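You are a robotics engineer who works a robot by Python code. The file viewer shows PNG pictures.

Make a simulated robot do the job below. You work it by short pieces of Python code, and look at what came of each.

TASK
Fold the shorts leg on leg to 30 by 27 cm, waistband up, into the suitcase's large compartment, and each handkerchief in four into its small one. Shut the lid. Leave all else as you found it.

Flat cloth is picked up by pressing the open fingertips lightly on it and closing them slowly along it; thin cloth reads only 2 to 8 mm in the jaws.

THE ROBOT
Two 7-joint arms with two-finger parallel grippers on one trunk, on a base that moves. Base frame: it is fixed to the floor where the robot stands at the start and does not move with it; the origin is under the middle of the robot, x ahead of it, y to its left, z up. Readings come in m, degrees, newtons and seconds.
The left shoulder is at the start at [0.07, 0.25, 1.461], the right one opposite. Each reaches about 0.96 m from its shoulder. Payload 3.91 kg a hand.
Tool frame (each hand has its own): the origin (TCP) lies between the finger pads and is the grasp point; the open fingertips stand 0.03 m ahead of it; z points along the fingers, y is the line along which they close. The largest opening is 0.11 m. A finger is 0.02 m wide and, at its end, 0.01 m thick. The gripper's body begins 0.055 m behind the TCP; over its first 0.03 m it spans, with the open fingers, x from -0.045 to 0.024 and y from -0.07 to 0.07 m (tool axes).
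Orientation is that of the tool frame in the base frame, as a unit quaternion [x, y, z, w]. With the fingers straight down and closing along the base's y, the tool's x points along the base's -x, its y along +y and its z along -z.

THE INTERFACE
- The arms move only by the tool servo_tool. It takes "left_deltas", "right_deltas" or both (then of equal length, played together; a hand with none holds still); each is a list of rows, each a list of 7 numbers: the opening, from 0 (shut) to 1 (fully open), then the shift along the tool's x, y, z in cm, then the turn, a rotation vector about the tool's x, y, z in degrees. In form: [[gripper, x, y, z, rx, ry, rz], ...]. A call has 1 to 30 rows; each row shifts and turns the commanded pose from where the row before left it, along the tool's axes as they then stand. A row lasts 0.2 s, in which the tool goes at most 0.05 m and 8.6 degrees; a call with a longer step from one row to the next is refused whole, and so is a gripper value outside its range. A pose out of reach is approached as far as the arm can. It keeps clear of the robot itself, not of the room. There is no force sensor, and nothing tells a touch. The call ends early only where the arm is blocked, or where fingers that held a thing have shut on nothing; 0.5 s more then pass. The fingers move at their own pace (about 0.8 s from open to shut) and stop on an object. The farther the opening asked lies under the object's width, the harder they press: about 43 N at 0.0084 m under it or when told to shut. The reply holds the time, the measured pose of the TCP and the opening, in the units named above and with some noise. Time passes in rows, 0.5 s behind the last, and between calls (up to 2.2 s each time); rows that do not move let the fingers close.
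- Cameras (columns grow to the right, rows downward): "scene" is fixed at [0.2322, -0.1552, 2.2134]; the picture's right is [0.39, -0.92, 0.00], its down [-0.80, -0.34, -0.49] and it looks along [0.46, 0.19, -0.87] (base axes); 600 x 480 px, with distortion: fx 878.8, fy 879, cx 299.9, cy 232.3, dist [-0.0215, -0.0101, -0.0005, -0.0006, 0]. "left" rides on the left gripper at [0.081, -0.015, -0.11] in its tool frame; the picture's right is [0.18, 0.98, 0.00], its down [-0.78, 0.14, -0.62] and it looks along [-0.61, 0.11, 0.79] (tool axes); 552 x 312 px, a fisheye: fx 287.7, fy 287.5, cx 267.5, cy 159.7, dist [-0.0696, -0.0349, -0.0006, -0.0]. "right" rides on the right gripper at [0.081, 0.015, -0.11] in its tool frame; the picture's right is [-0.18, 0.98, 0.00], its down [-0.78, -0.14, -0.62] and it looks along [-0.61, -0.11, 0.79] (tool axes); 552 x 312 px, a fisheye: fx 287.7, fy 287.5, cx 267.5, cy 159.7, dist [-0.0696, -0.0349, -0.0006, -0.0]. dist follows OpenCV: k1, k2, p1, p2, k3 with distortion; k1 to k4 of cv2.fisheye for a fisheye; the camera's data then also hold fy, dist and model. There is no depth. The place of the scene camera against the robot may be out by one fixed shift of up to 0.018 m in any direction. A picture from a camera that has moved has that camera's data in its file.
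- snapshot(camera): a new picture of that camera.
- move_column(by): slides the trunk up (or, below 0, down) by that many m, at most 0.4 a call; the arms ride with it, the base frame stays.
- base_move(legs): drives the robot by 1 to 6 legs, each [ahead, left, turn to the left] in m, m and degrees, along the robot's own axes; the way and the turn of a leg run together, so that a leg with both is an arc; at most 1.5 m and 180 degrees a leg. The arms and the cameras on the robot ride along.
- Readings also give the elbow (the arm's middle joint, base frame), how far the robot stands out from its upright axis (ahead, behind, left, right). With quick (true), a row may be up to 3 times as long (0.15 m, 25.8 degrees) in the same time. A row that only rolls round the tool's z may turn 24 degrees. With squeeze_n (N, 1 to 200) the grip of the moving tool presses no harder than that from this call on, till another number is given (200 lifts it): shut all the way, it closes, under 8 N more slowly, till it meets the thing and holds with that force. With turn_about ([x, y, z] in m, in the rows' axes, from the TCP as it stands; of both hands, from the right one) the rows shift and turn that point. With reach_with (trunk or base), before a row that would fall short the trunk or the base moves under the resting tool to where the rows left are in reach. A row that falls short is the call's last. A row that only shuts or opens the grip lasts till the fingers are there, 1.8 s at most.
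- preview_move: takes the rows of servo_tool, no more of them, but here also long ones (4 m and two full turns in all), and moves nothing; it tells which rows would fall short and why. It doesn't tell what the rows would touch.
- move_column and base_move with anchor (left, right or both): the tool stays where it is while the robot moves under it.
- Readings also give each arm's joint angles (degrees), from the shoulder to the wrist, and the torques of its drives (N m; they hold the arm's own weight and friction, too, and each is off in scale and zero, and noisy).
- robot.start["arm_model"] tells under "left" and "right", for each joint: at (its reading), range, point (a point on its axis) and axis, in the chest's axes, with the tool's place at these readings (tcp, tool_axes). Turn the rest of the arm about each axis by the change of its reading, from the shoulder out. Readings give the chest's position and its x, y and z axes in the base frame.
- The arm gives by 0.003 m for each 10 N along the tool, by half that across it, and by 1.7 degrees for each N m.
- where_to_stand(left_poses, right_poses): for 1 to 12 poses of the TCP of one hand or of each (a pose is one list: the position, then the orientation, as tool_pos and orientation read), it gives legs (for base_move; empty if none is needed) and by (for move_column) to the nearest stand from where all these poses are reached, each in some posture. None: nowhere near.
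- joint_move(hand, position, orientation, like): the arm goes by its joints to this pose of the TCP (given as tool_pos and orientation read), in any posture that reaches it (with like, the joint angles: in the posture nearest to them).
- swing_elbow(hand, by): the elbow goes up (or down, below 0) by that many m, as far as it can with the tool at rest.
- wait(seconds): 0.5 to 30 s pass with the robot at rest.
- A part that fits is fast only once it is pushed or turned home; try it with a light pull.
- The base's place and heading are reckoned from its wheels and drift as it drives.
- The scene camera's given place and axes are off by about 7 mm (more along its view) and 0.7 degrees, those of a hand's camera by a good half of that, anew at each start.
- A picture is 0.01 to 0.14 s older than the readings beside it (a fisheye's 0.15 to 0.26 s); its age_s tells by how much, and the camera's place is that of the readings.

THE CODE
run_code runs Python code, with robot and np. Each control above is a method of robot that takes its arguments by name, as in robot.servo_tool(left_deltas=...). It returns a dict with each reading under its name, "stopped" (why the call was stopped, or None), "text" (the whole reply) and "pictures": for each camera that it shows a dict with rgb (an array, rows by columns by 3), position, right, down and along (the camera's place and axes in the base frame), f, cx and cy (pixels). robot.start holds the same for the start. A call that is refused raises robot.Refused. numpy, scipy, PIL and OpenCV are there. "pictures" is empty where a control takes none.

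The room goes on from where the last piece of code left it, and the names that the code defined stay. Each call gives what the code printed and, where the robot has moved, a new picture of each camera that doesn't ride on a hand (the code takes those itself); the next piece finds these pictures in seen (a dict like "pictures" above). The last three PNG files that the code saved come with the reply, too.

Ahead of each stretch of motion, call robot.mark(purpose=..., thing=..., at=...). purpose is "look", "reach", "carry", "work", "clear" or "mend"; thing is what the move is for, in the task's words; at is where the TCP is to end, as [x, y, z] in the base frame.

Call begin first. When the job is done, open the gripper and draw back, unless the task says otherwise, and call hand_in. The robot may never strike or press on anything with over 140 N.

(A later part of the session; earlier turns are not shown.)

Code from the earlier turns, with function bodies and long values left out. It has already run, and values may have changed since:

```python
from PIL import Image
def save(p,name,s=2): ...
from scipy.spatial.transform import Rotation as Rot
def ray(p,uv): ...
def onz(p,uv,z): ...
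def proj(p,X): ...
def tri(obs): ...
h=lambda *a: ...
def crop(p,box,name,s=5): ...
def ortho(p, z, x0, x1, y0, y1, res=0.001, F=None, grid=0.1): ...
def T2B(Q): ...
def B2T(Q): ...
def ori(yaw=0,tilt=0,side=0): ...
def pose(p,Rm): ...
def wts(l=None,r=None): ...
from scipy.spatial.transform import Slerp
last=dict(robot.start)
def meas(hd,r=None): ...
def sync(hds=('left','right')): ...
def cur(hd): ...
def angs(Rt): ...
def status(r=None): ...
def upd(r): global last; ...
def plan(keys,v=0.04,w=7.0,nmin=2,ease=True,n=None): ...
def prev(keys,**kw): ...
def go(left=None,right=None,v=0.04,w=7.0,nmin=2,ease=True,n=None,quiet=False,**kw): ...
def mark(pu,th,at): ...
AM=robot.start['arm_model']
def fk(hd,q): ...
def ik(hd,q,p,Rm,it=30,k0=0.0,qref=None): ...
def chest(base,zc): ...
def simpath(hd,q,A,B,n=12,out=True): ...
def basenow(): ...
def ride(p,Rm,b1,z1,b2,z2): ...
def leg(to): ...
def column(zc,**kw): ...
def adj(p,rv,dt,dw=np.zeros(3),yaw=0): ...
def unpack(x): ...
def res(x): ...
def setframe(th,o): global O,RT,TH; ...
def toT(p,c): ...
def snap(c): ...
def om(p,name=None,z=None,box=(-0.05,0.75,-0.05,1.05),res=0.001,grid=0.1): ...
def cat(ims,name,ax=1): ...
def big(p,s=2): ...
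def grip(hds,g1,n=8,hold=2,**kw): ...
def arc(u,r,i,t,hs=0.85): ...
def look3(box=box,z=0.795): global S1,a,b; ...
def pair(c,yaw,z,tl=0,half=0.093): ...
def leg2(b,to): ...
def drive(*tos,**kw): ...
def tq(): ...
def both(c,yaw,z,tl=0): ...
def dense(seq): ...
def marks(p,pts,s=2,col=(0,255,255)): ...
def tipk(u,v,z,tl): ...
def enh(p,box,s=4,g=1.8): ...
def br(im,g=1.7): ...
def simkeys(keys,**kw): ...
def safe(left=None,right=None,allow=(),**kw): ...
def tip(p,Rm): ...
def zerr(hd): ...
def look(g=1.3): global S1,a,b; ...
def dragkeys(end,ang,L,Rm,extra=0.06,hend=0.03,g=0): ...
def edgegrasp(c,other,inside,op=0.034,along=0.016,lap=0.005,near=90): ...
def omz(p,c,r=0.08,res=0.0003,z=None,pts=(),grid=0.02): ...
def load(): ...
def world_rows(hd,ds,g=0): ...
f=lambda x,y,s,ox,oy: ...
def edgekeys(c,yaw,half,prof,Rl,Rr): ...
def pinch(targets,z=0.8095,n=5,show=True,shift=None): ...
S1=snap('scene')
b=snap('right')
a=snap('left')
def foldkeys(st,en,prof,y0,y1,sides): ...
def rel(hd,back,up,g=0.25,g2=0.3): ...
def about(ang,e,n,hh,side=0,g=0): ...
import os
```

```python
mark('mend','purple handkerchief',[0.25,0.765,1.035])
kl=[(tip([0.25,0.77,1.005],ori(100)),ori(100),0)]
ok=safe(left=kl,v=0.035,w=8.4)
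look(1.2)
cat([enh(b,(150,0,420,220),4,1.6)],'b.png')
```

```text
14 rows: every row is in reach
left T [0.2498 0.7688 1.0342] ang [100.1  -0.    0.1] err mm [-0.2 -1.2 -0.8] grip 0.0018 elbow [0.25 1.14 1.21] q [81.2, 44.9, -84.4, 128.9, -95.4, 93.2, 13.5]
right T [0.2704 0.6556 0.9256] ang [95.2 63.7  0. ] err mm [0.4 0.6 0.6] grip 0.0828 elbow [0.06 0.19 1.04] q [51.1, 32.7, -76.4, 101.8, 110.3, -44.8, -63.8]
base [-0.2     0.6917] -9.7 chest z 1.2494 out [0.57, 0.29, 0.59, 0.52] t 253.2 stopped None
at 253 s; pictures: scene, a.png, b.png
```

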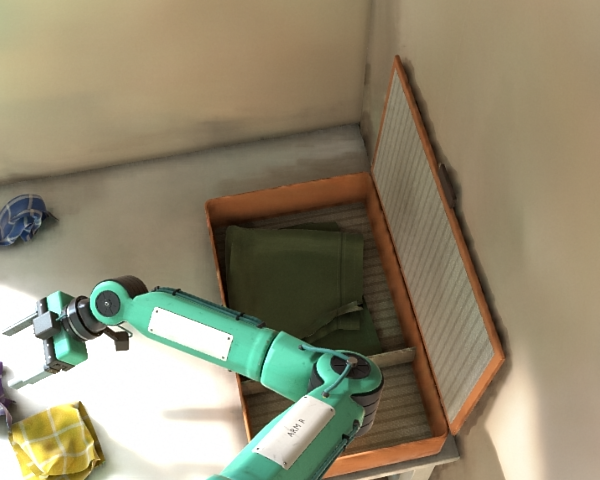

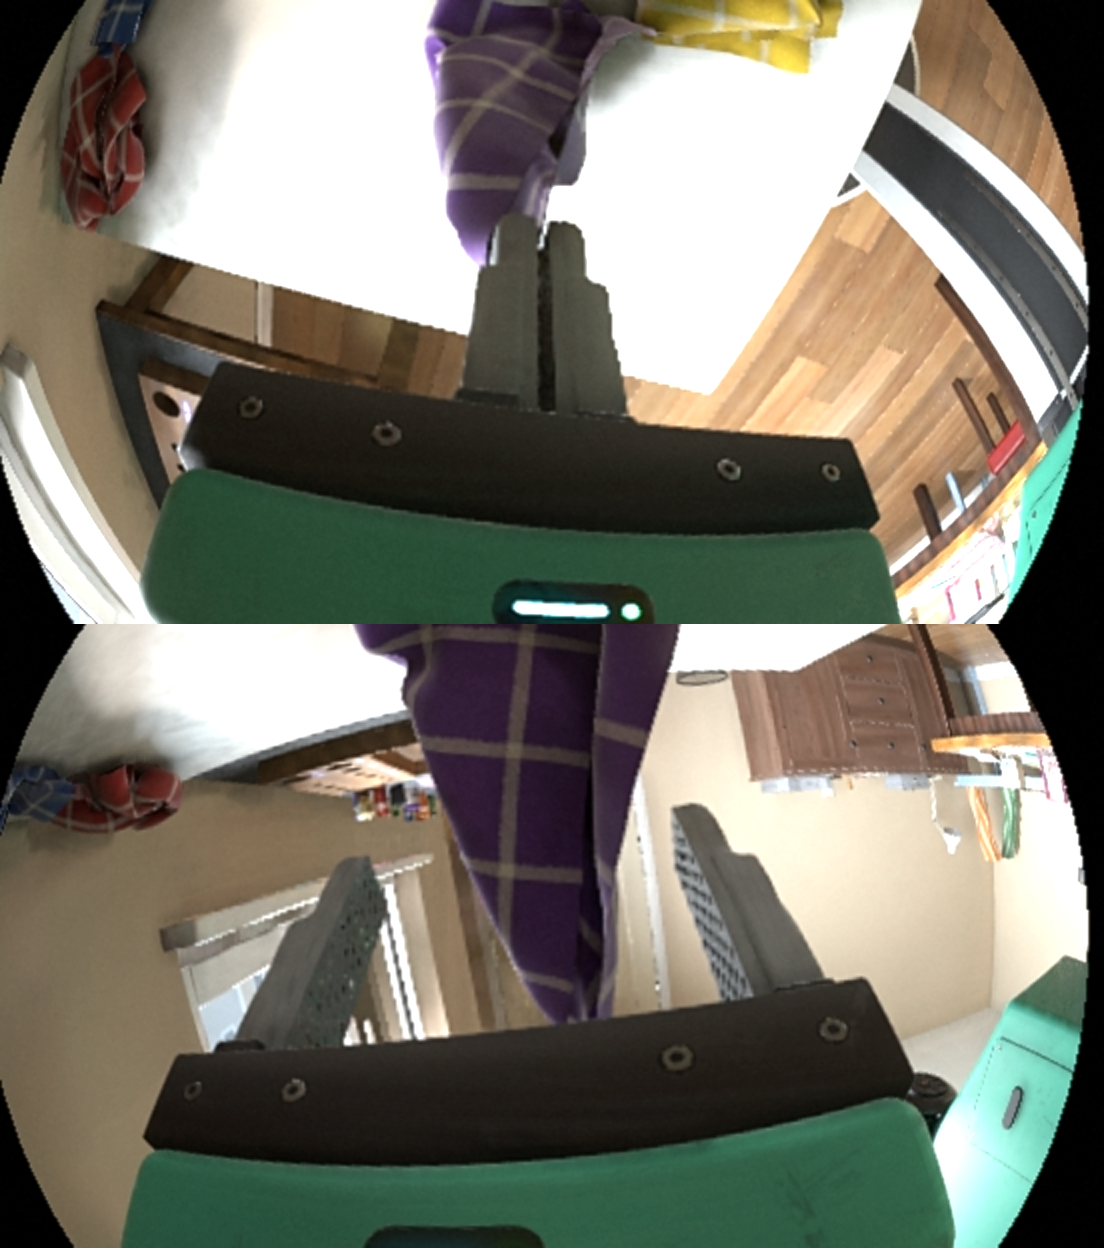

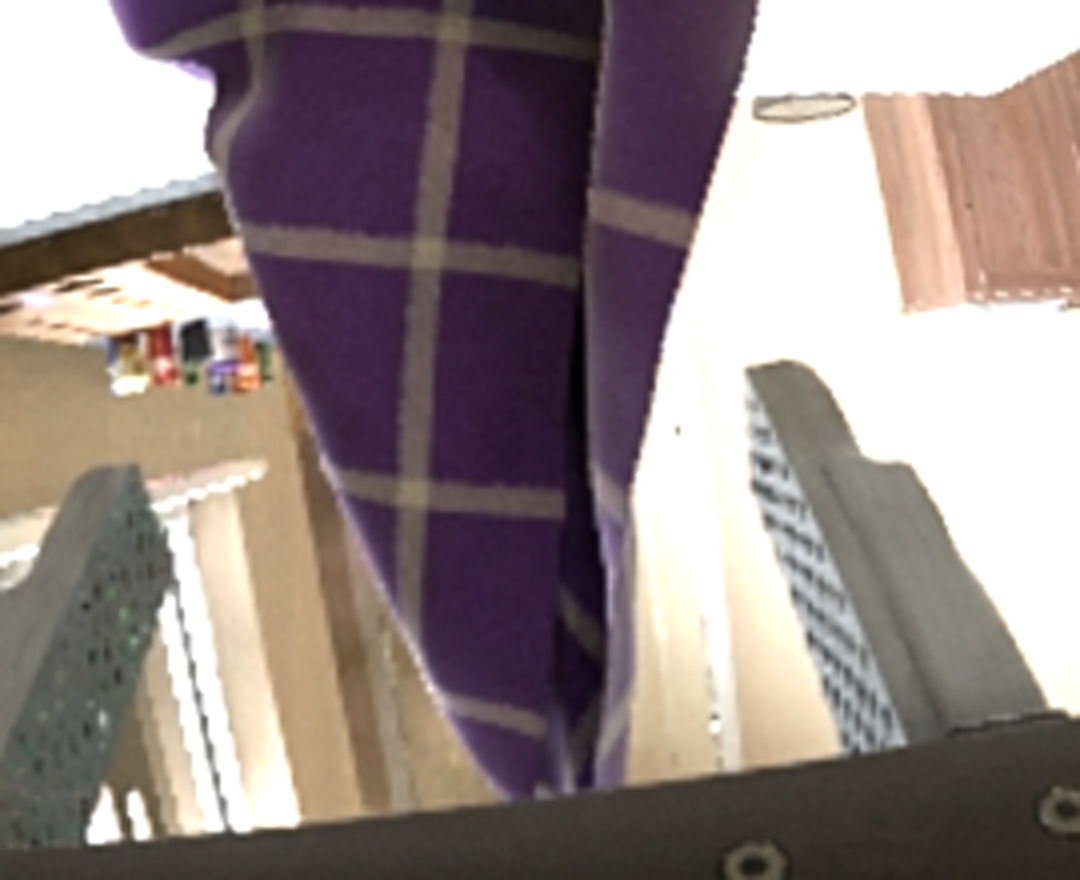

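```python
b_prev=b
mark('reach','purple handkerchief',[0.26,0.69,0.86])
ok=safe(right=[(np.array([0.275,0.665,0.865]),ori(105,32,0),0.6)],v=0.035,w=8)
look(1.2)
cat([enh(b,(150,0,400,200),4,1.8),enh(a,(190,0,370,130),4,1.8),],'b.png')
```

```text
6 rows: every row is in reach
left T [0.2497 0.769  1.0346] ang [100.   -0.    0.1] err mm [-0.3 -1.  -0.4] grip 0.0018 elbow [0.25 1.14 1.21] q [81.3, 44.9, -84.4, 129.0, -95.4, 93.2, 13.4]
right T [0.2755 0.6655 0.8652] ang [105.   32.1  -0.1] err mm [0.5 0.5 0.2] grip 0.0668 elbow [0.14 0.24 1.09] q [65.4, 22.9, -92.6, 97.6, 88.3, -57.0, -46.2]
base [-0.2     0.6917] -9.7 chest z 1.2495 out [0.57, 0.29, 0.59, 0.45] t 255.1 stopped None
at 255 s; pictures: scene, a.png, b.png
```

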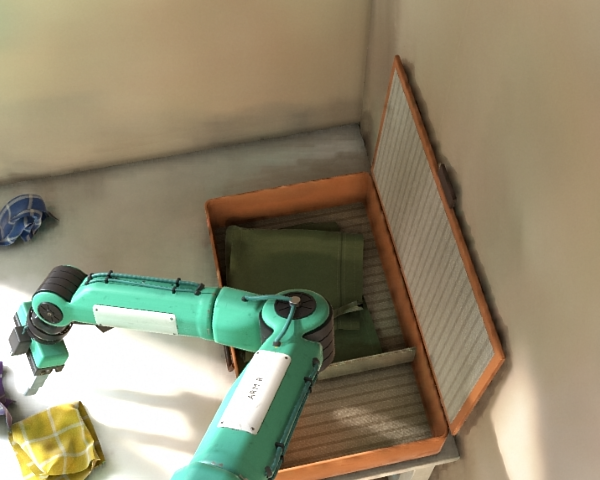

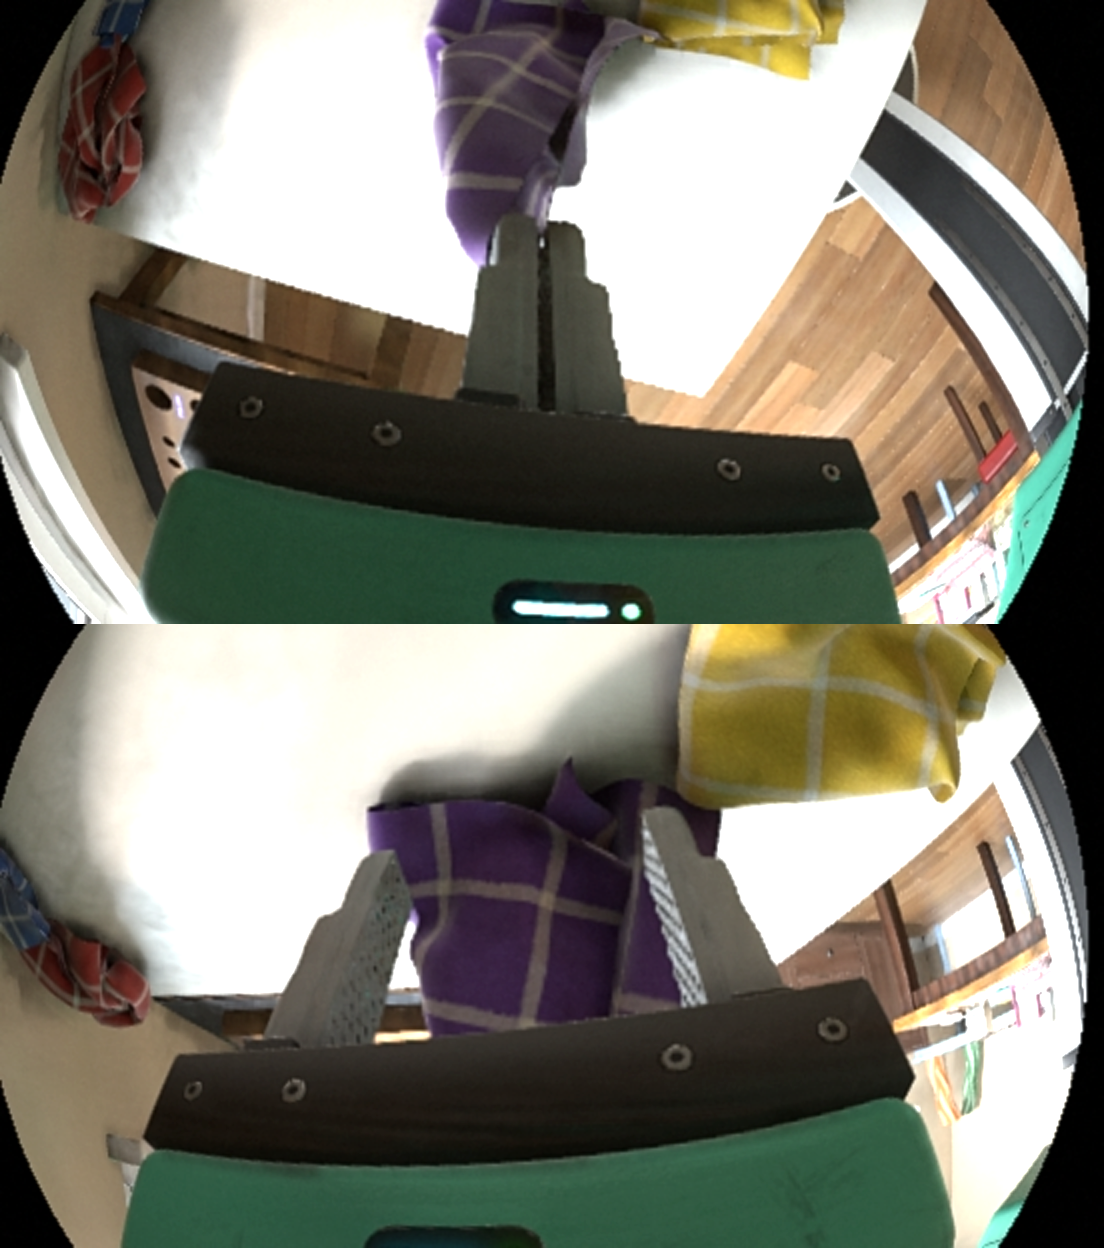

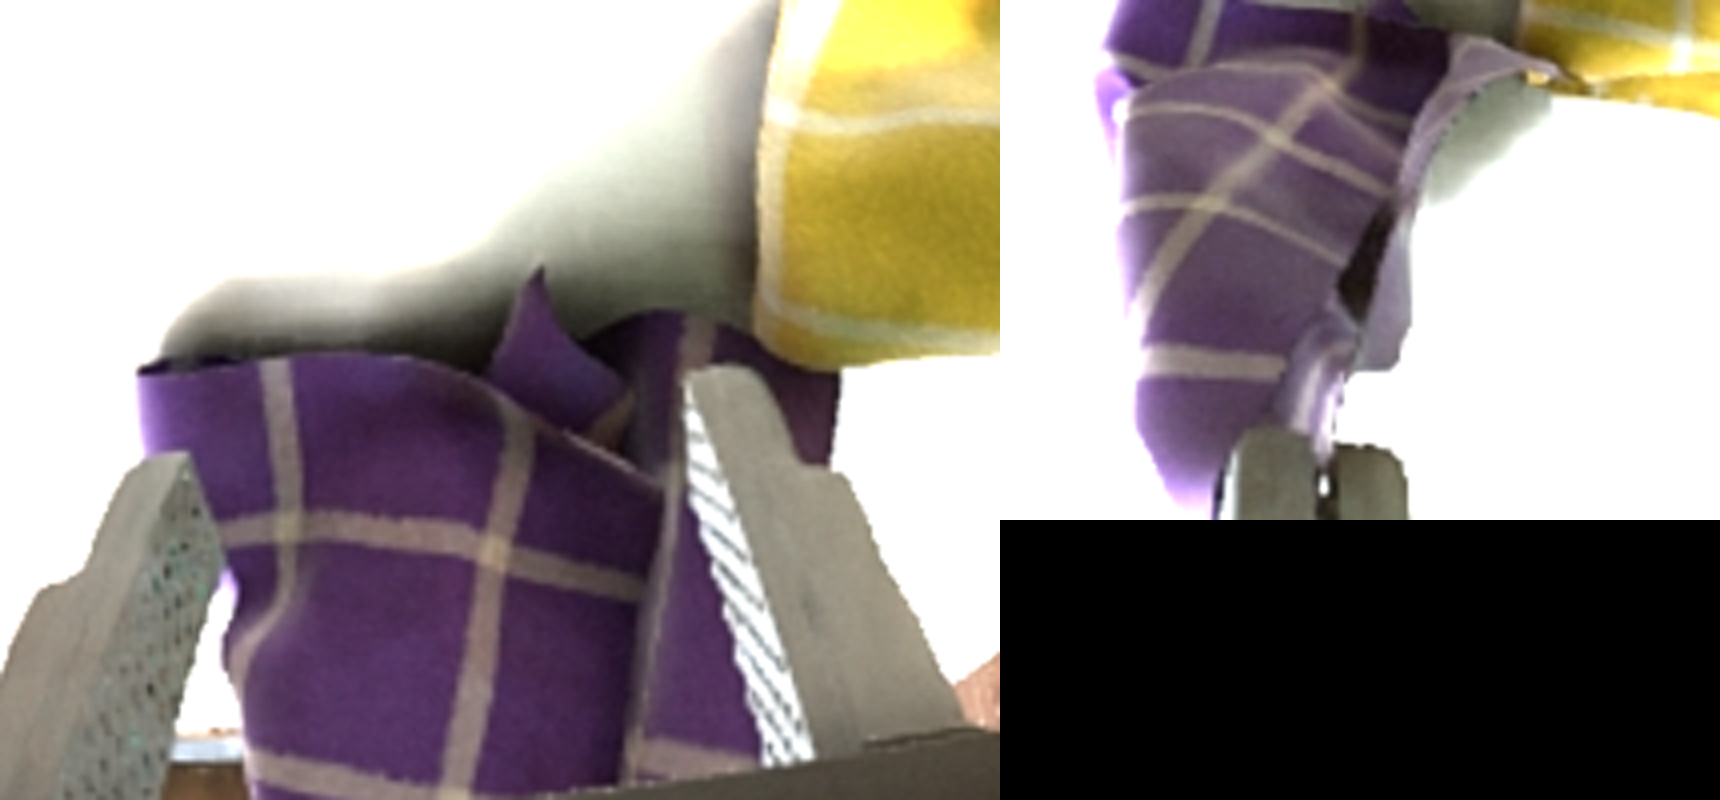

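```python
print(tri([(b,f(490,555,4,150,0)),(a,f(1328-1000,90,4,190,0))]), tri([(b,f(540,268,4,150,0)),(S1,np.array([18,402.]))]))
mark('mend','purple handkerchief',[0.37,0.83,0.89])
kl=[(tip([0.275,0.705,0.997],ori(100)),ori(100),0),(tip([0.305,0.668,0.972],ori(100)),ori(100),0),(tip([0.35,0.72,0.945],ori(100)),ori(100),0),(tip([0.37,0.80,0.895],ori(100)),ori(100),0)]
kr=[(np.array([0.275,0.585,0.885]),ori(100,32,0),0.5),(np.array([0.27,0.53,0.89]),ori(90,32,0),0.45),(np.array([0.265,0.54,0.89]),ori(85,28,0),0.4),(np.array([0.26,0.58,0.89]),ori(80,20,0),0.4)]
ok=safe(left=kl,right=kr,v=0.028,w=8)
look(1.2)
cat([enh(b,(150,0,400,200),4,1.6),enh(S1,(0,320,130,480),5,1.0)],'b.png')
```

```text
(array([0.2574, 0.7426, 0.8245]), [array([ 1.2, -0.1]), array([-0.8, -0.2])]) (array([0.248 , 0.706 , 0.7806]), [array([ 1.8, -1.5]), array([-0.7, -0.8])])
13 rows: every row is in reach
left T [0.3697 0.7997 0.9245] ang [100.   -0.2   0.2] err mm [-0.3 -0.3 -0.5] grip 0.0018 elbow [0.24 1.14 1.17] q [74.2, 45.5, -90.2, 107.3, -104.2, 82.2, -7.4]
right T [0.2598 0.5801 0.891 ] ang [80.  20.   0.2] err mm [-0.2  0.1  1. ] grip 0.0452 elbow [0.11 0.18 1.13] q [69.3, 33.5, -94.2, 112.2, 71.5, -62.7, -10.3]
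base [-0.2     0.6917] -9.7 chest z 1.2503 out [0.61, 0.29, 0.59, 0.52] t 258.1 stopped None
at 258 s; pictures: scene, a.png, b.png
```

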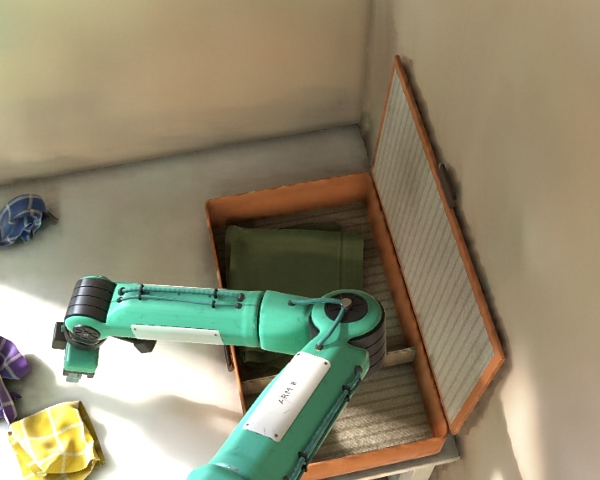

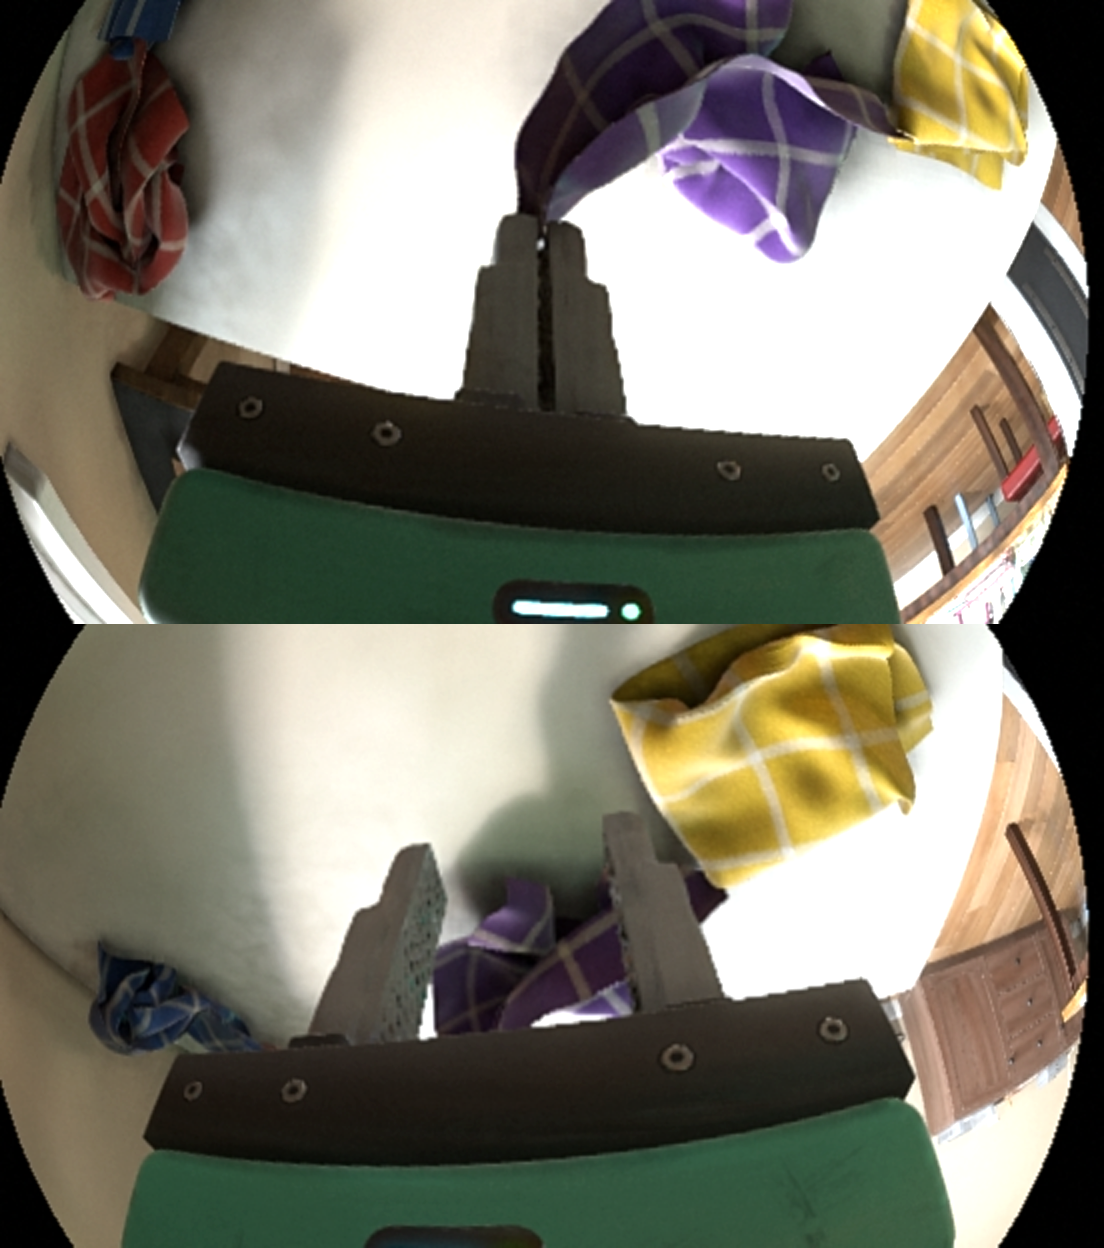

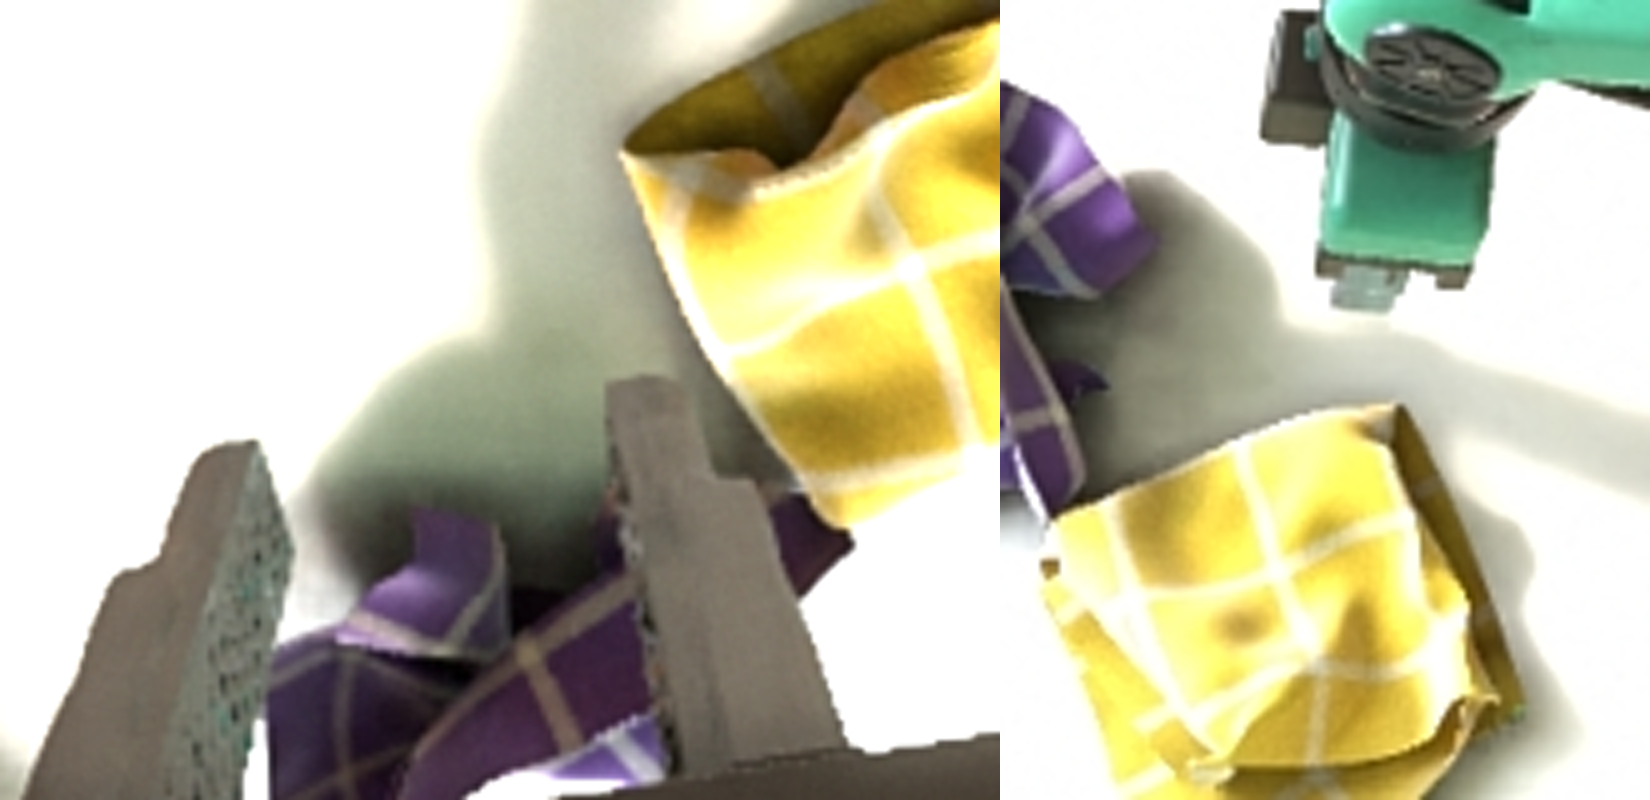

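```python
for nm,pb,ps in [('P2',(417,508),(160,238)),('cross',(455,652),(25,222)),('sA',(340,636),(105,175)),('sB',(497,535),(90,293))]:
    print(nm,tri([(b,f(*pb,4,150,0)),(S1,f(*ps,5,0,320))]))
cat([enh(b,(210,100,310,190),8,1.8),enh(S1,(0,330,60,402),10,1.2)],'b.png')
```

```text
P2 (array([0.2993, 0.675 , 0.7946]), [array([ 0.4, -0.3]), array([-0. , -0.3])])
cross (array([0.3063, 0.7158, 0.8109]), [array([-0.4,  0.3]), array([0. , 0.3])])
sA (array([0.3207, 0.6864, 0.8165]), [array([ 4.1, -2. ]), array([ 0. , -2.6])])
sB (array([0.2873, 0.7016, 0.7876]), [array([ 0.5, -0.4]), array([-0.1, -0.4])])
at 258 s; pictures: b.png
```

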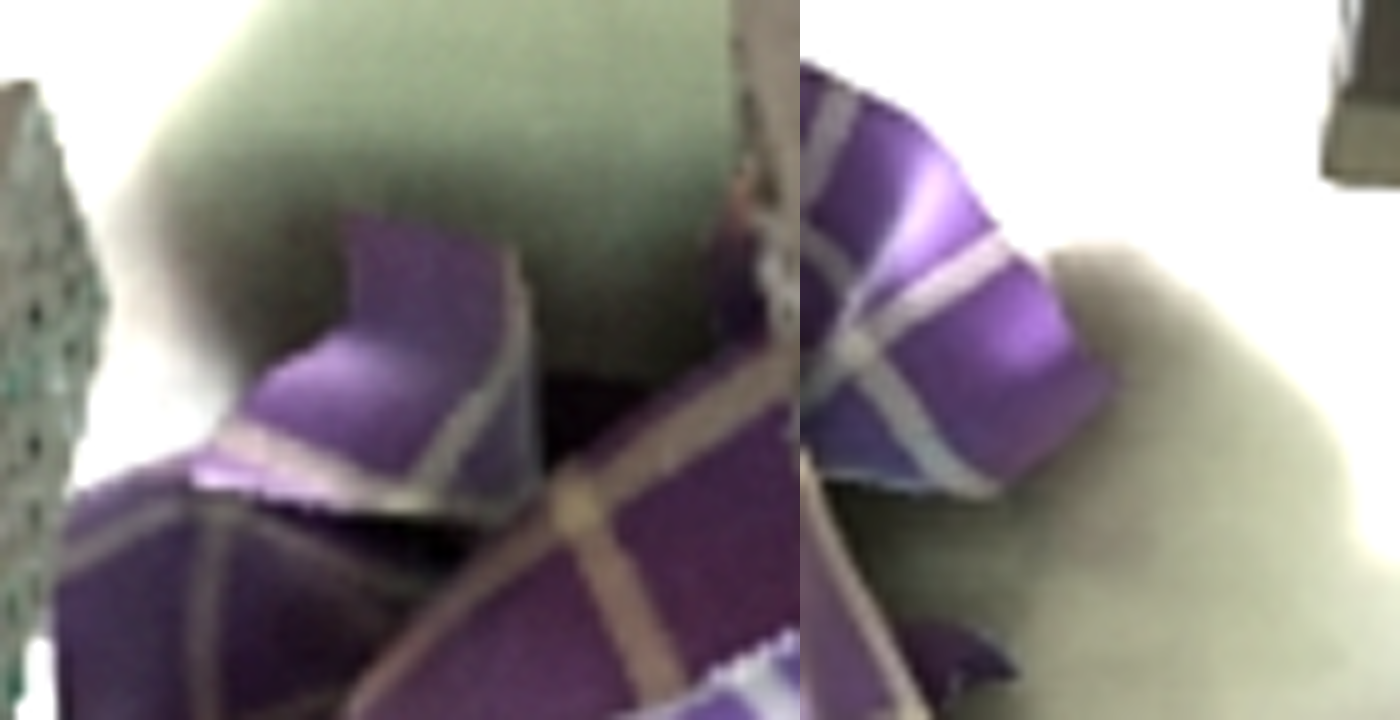

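```python
pl=cur('left')[0]; tl=pl+0.03*cur('left')[1][:,2]
Rl=ori(100,-32); Rr=ori(170); pR=np.array([0.302,0.687])
mark('reach','purple handkerchief',[pR[0],pR[1],0.81])
kl=[(tip(tl,Rl),Rl,0),(tip(tl,Rl),Rl,0)]
kr=[(tip([0.295,0.66,0.85],ori(160,3)),ori(160,3),0.36),(tip([pR[0],pR[1]-0.002,0.825],Rr),Rr,0.36)]
ok=safe(left=kl,right=kr,v=0.03,w=8.4)
look(1.2)
cat([enh(b,(150,0,400,200),4,1.6),omz(b,pR,r=0.06,res=0.00015,z=0.80,pts=[pR])],'b.png')
```

```text
13 rows: every row is in reach
left T [0.3674 0.8158 0.9205] ang [100.  -31.9   0.1] err mm [0.2 0.1 0.1] grip 0.0018 elbow [0.16 1.23 1.15] q [62.5, 60.4, -81.9, 112.0, -96.5, 50.3, -23.2]
right T [0.3025 0.6862 0.8555] ang [170.2   0.2   0.2] err mm [0.5 1.2 0.5] grip 0.0393 elbow [0.21 0.34 1.16] q [77.5, 6.0, -105.7, 90.1, 77.0, -73.5, -92.2]
base [-0.2     0.6917] -9.7 chest z 1.2489 out [0.6, 0.29, 0.67, 0.34] t 261.0 stopped None
at 261 s; pictures: scene, a.png, b.png
```

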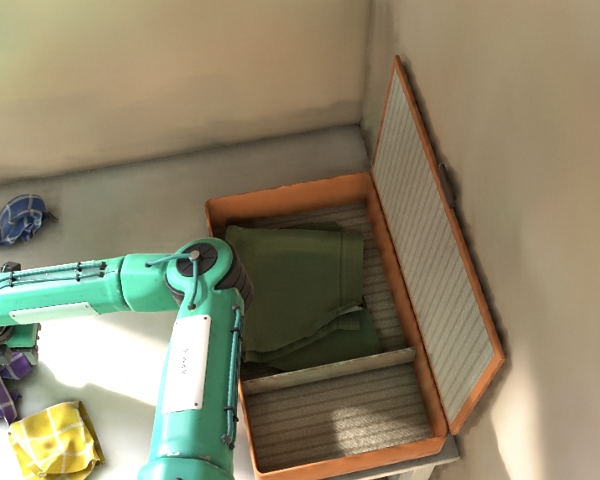

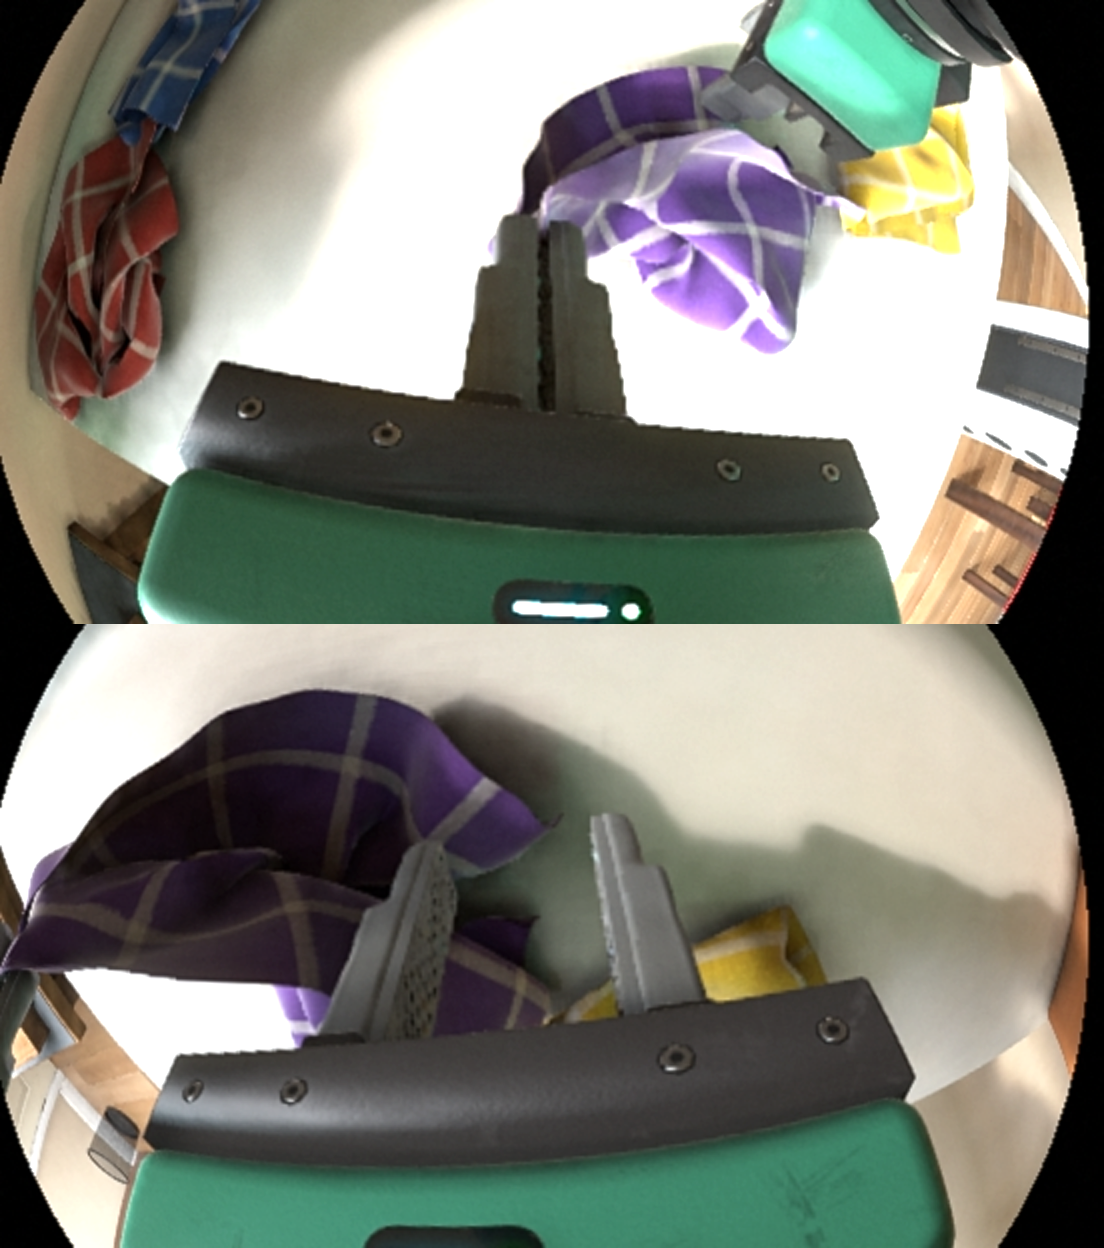

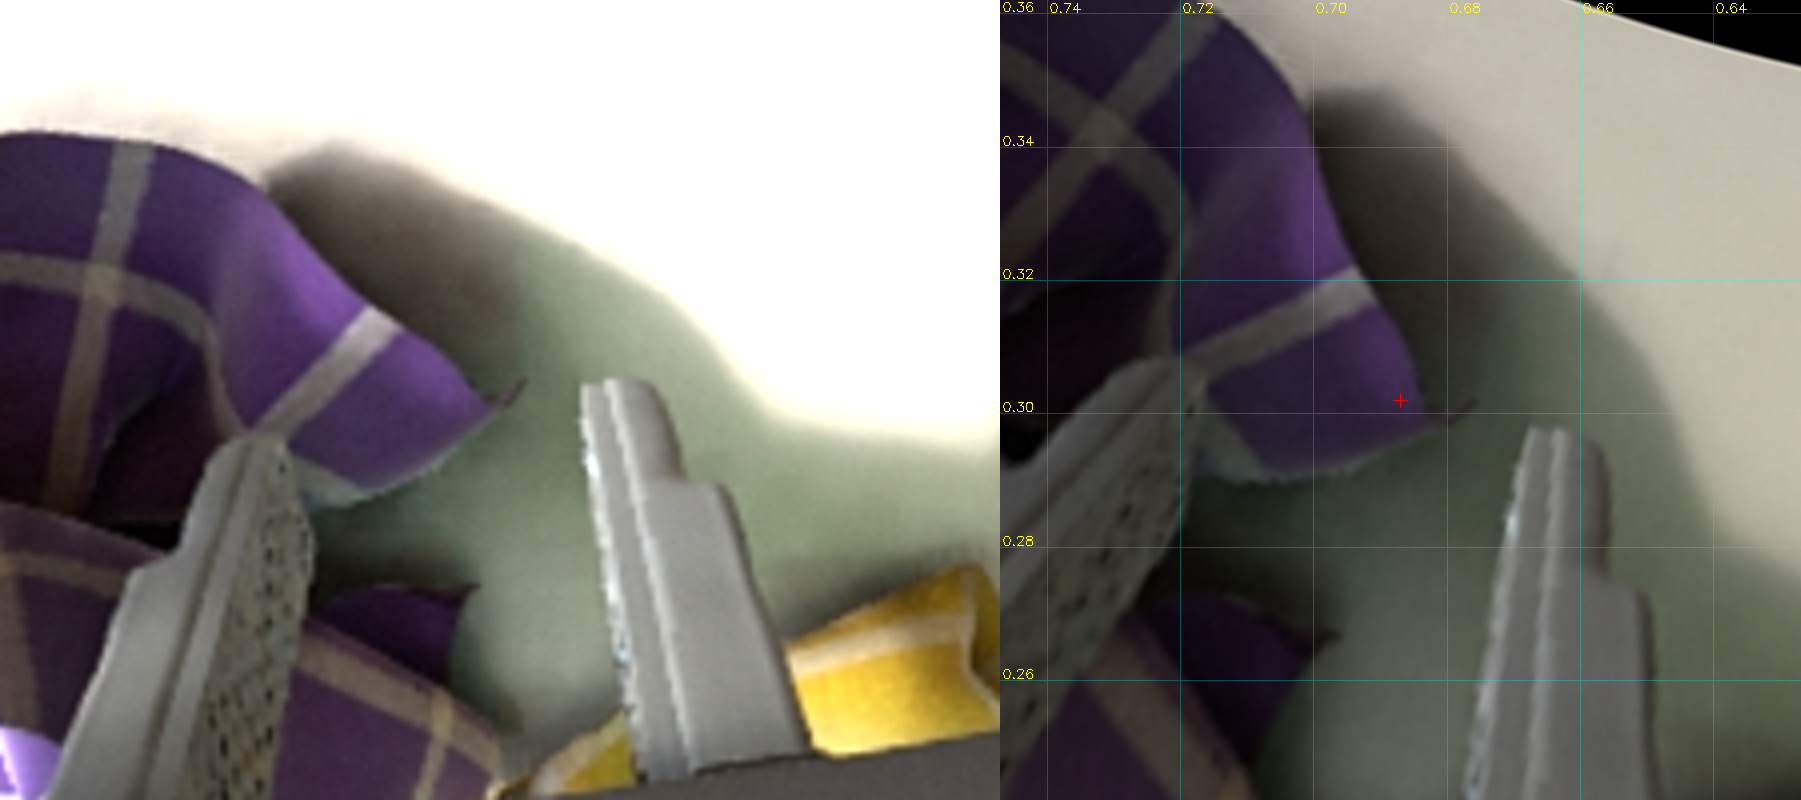

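```python
Rr=ori(88); pR=np.array([0.304,0.689])
kr=[(tip([pR[0],pR[1]-0.004,0.828],ori(95)),ori(95),0.52),(tip([pR[0],pR[1],0.7835],Rr),Rr,0.52)]
ok=safe(right=kr,v=0.022,w=8.4)
pre=snap('right')
cat([enh(pre,(150,0,400,200),4,1.6)],'b.png')
```

```text
13 rows: every row is in reach
left T [0.3675 0.8159 0.9204] ang [100.  -31.9   0.1] err mm [ 0.3  0.2 -0. ] grip 0.0018 elbow [0.16 1.23 1.15] q [62.4, 60.4, -81.9, 112.0, -96.5, 50.3, -23.2]
right T [0.3043 0.6898 0.8143] ang [88.2 -0.1  0.1] err mm [0.3 0.8 0.8] grip 0.0573 elbow [0.19 0.35 1.1 ] q [68.8, 5.8, -101.0, 85.9, 69.2, -76.2, -13.4]
base [-0.2     0.6917] -9.7 chest z 1.2494 out [0.59, 0.29, 0.67, 0.34] t 263.9 stopped None
at 264 s; pictures: scene, b.png
```

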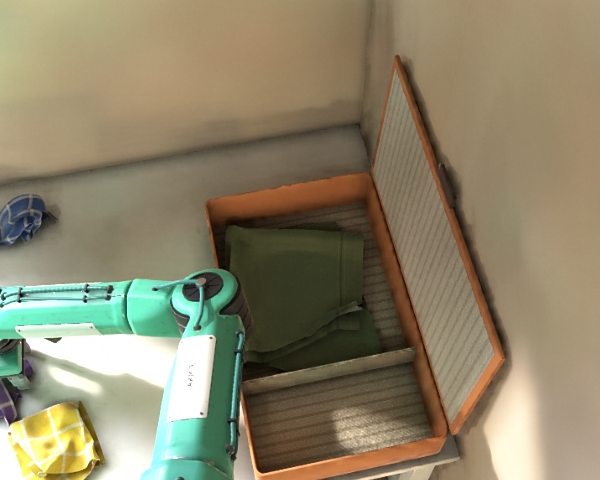

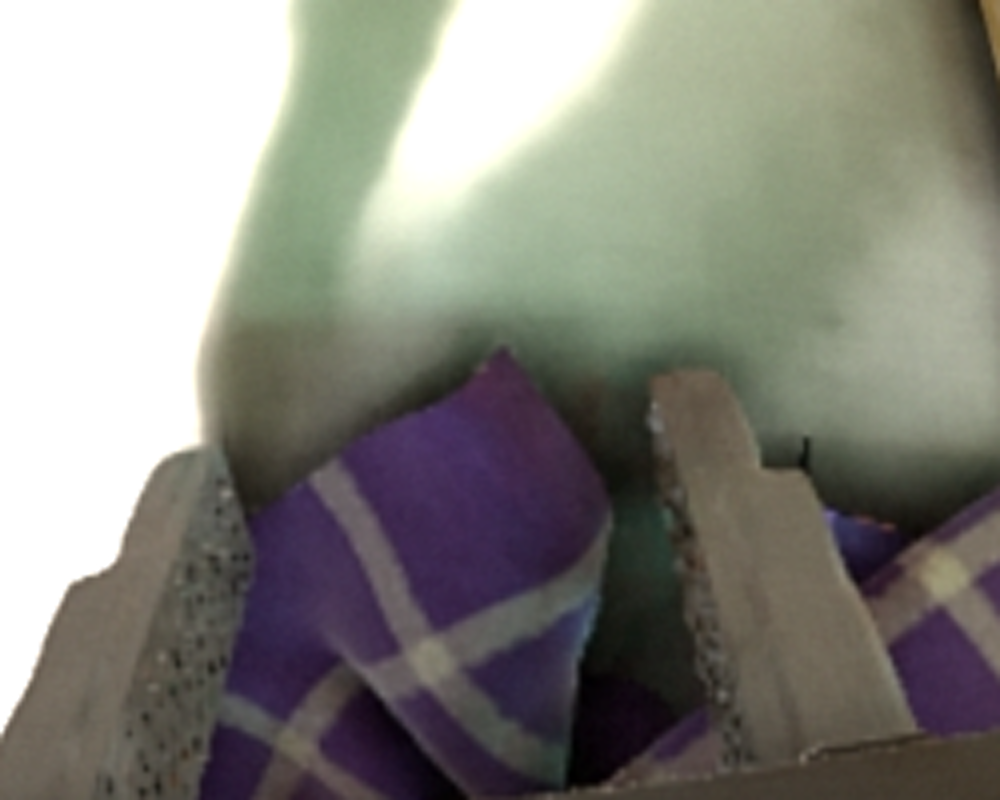

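```python
go(right=[(cur('right')[0]+[-0.003,0.003,0],None,0.0)],n=5,ease=False,quiet=True)
look(1.2); print(last['right_grip_width'])
cat([enh(b,(150,0,400,200),4,1.6)],'b.png')
```

```text
0.002
at 276 s; pictures: scene, a.png, b.png
```

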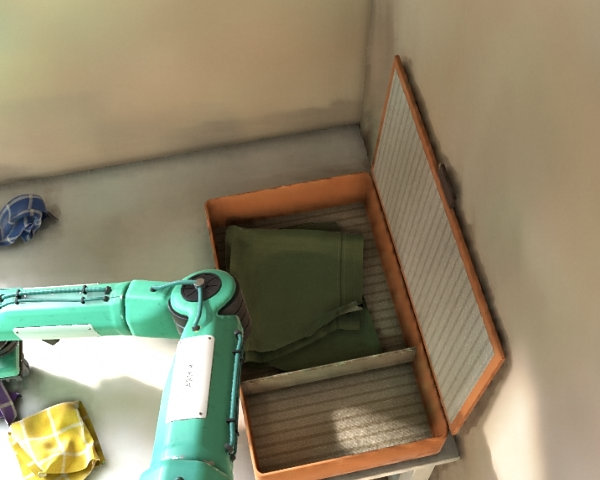

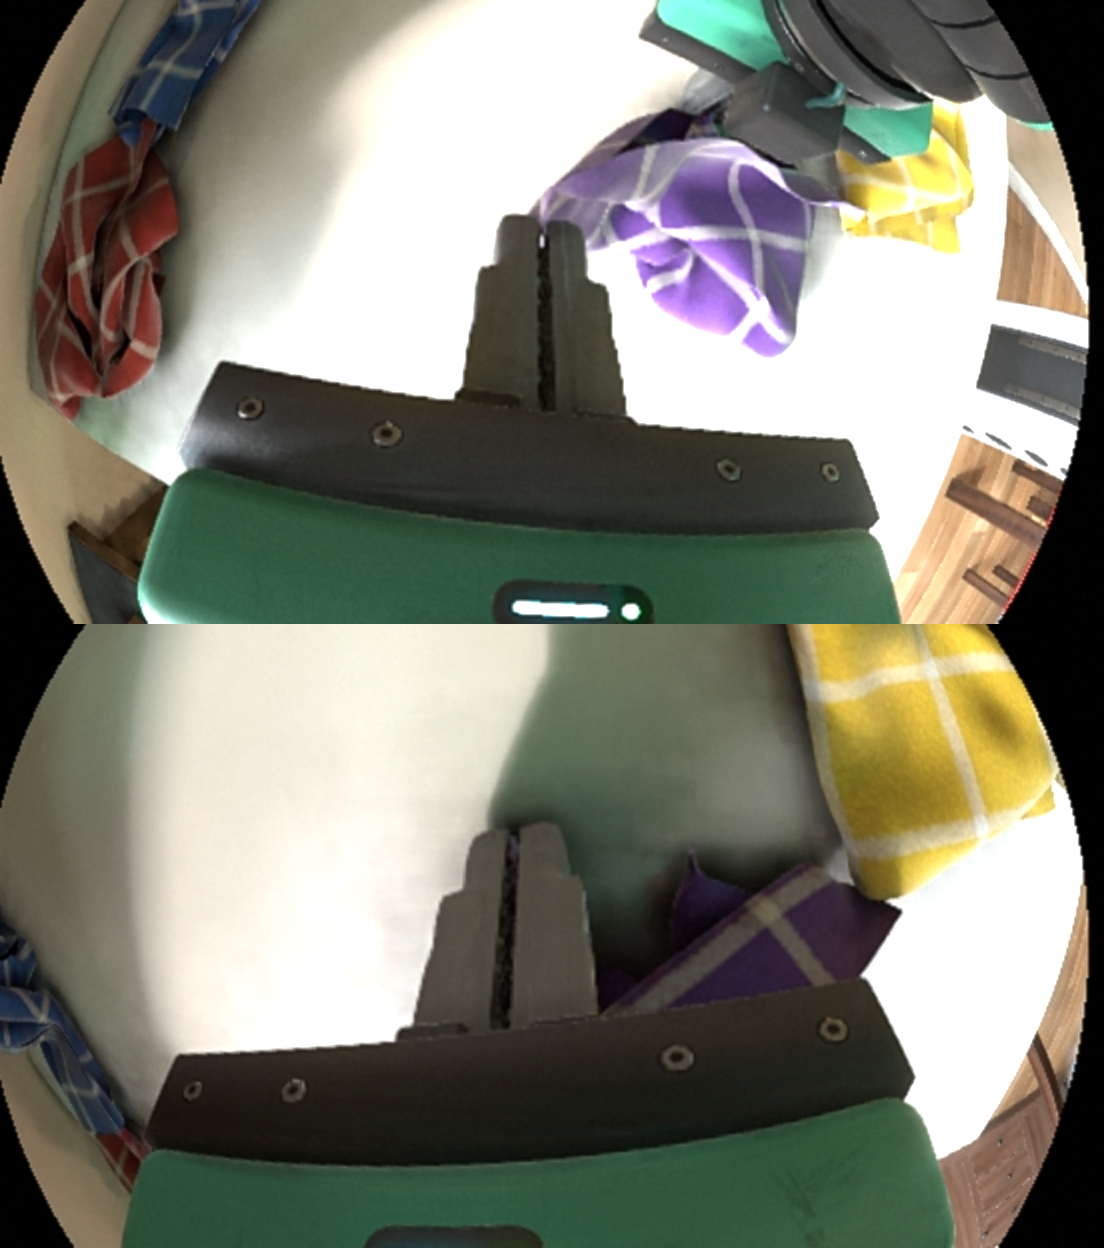

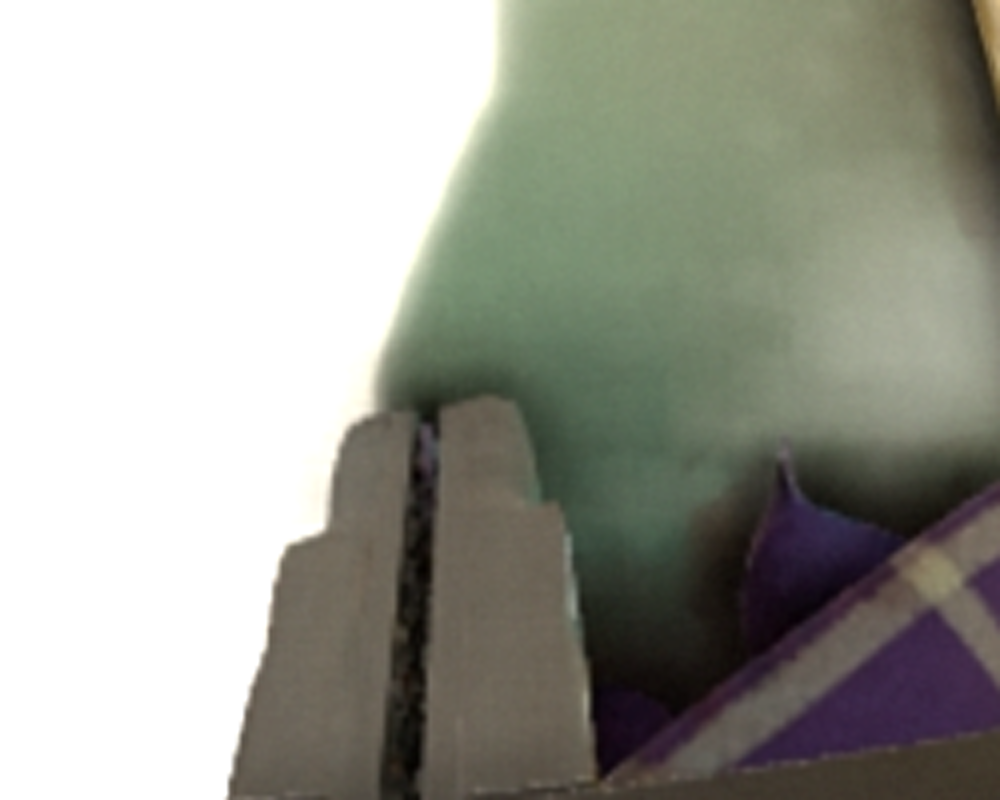

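```python
print(AM['left']['range'],AM['right']['range'])
def trypath(base,zc,paths,q0=None,n=6):
    c,Rc=chest(base,zc); out={}
    for hd,ks in paths.items():
        q=np.array(last[hd+'_joint angles'] if q0 is None else q0[hd],float); rg=np.array(AM[hd]['range'])
        seq=[cur(hd)]+list(ks); er=0; mg=999; ev=9; worst=None; lv=-9
        q,e=ik(hd,q,Rc.T@(seq[0][0]-c),Rc.T@seq[0][1],it=40)
        for A,B in zip(seq[:-1],seq[1:]):
            sl=Slerp([0,1],Rot.from_matrix([A[1],B[1]]))
            for t in np.linspace(0,1,n+1)[1:]:
                q,e=ik(hd,q,Rc.T@(A[0]*(1-t)+B[0]*t-c),Rc.T@sl(t).as_matrix(),it=15); er=max(er,e)
                m=np.minimum(q-rg[:,0],rg[:,1]-q)
                if m.min()<mg: mg=m.min(); worst=int(m.argmin())+1
                el=Rc@fk(hd,q)[2][3]+c; ev=min(ev,el[1]); lv=max(lv,el[1])
        out[hd]=(round(er,3),round(mg),worst,round(ev,2))
    return out
yw=102; cS=np.array([0.205,0.722])+0.115*np.array([np.cos(np.radians(-78)),np.sin(np.radians(-78))])
def skeys(c,yaw,half,prof,Rl,Rr):
    e=np.array([np.cos(np.radians(yaw)),np.sin(np.radians(yaw)),0]); n=np.array([-e[1],e[0],0]); c=np.array([c[0],c[1],0.783]); kl=[];kr=[]
    for i,(d,hh) in enumerate(prof):
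        m=c+d*n+[0,0,hh]; A_=Rl[i] if isinstance(Rl,list) else Rl; B_=Rr[i] if isinstance(Rr,list) else Rr
        kl.append((tip(m+half*e,A_),A_,0)); kr.append((tip(m-half*e,B_),B_,0))
    return kl,kr
prof=[(-0.02,0.228),(0.04,0.21),(0.09,0.17),(0.14,0.115),(0.165,0.085),(0.13,0.075),(0.08,0.06),(0.022,0.02)]
kl,kr=skeys(cS,yw,0.111,prof,ori(-32),ori(90))
kl=[(tip([0.31,0.77,0.96],ori(35,-15)),ori(35,-15),0)]+kl; kr=[(tip([0.30,0.60,0.90],ori(90)),ori(90),0)]+kr
for base in [basenow(),(-0.28,0.69,-10),(-0.33,0.66,-5),(-0.33,0.62,0),(-0.3,0.7,-15),(-0.36,0.62,0)]:
    for zc in (1.25,1.33):
        print(np.round(base,2),zc,trypath(base,zc,{'left':kl,'right':kr}))
```

```text
[[-66.0, 170.0], [-23.0, 147.0], [-147.0, 147.0], [2.0, 144.0], [-164.0, 164.0], [-115.0, 115.0], [-172.0, 172.0]] [[-66.0, 170.0], [-23.0, 147.0], [-147.0, 147.0], [2.0, 144.0], [-164.0, 164.0], [-115.0, 115.0], [-172.0, 172.0]]
[-0.2   0.69 -9.71] 1.25 {'left': (np.float64(0.0), 6, 4, np.float64(0.98)), 'right': (np.float64(0.0), 6, 4, np.float64(0.11))}
[-0.2   0.69 -9.71] 1.33 {'left': (np.float64(0.0), 12, 4, np.float64(0.99)), 'right': (np.float64(0.0), 14, 4, np.float64(0.12))}
[ -0.28   0.69 -10.  ] 1.25 {'left': (np.float64(0.0), 14, 4, np.float64(1.02)), 'right': (np.float64(0.0), 18, 4, np.float64(0.12))}
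[ -0.28   0.69 -10.  ] 1.33 {'left': (np.float64(0.0), 20, 4, np.float64(1.02)), 'right': (np.float64(0.0), 22, 2, np.float64(0.13))}
[-0.33  0.66 -5.  ] 1.25 {'left': (np.float64(0.0), 20, 4, np.float64(1.05)), 'right': (np.float64(0.0), 23, 4, np.float64(0.12))}
[-0.33  0.66 -5.  ] 1.33 {'left': (np.float64(0.0), 27, 4, np.float64(1.04)), 'right': (np.float64(0.0), 20, 2, np.float64(0.13))}
[-0.33  0.62  0.  ] 1.25 {'left': (np.float64(0.0), 20, 4, np.float64(1.05)), 'right': (np.float64(0.0), 21, 4, np.float64(0.11))}
[-0.33  0.62  0.  ] 1.33 {'left': (np.float64(0.0), 27, 4, np.float64(1.03)), 'right': (np.float64(0.0), 22, 2, np.float64(0.12))}
[ -0.3   0.7 -15. ] 1.25 {'left': (np.float64(0.0), 14, 4, np.float64(1.02)), 'right': (np.float64(0.0), 18, 2, np.float64(0.14))}
[ -0.3   0.7 -15. ] 1.33 {'left': (np.float64(0.0), 20, 4, np.float64(1.02)), 'right': (np.float64(0.0), 14, 2, np.float64(0.15))}
[-0.36  0.62  0.  ] 1.25 {'left': (np.float64(0.0), 23, 6, np.float64(1.03)), 'right': (np.float64(0.0), 23, 2, np.float64(0.11))}
[-0.36  0.62  0.  ] 1.33 {'left': (np.float64(0.0), 26, 7, np.float64(1.02)), 'right': (np.float64(0.0), 17, 2, np.float64(0.13))}
at 276 s; pictures: none, as the robot has not moved
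```

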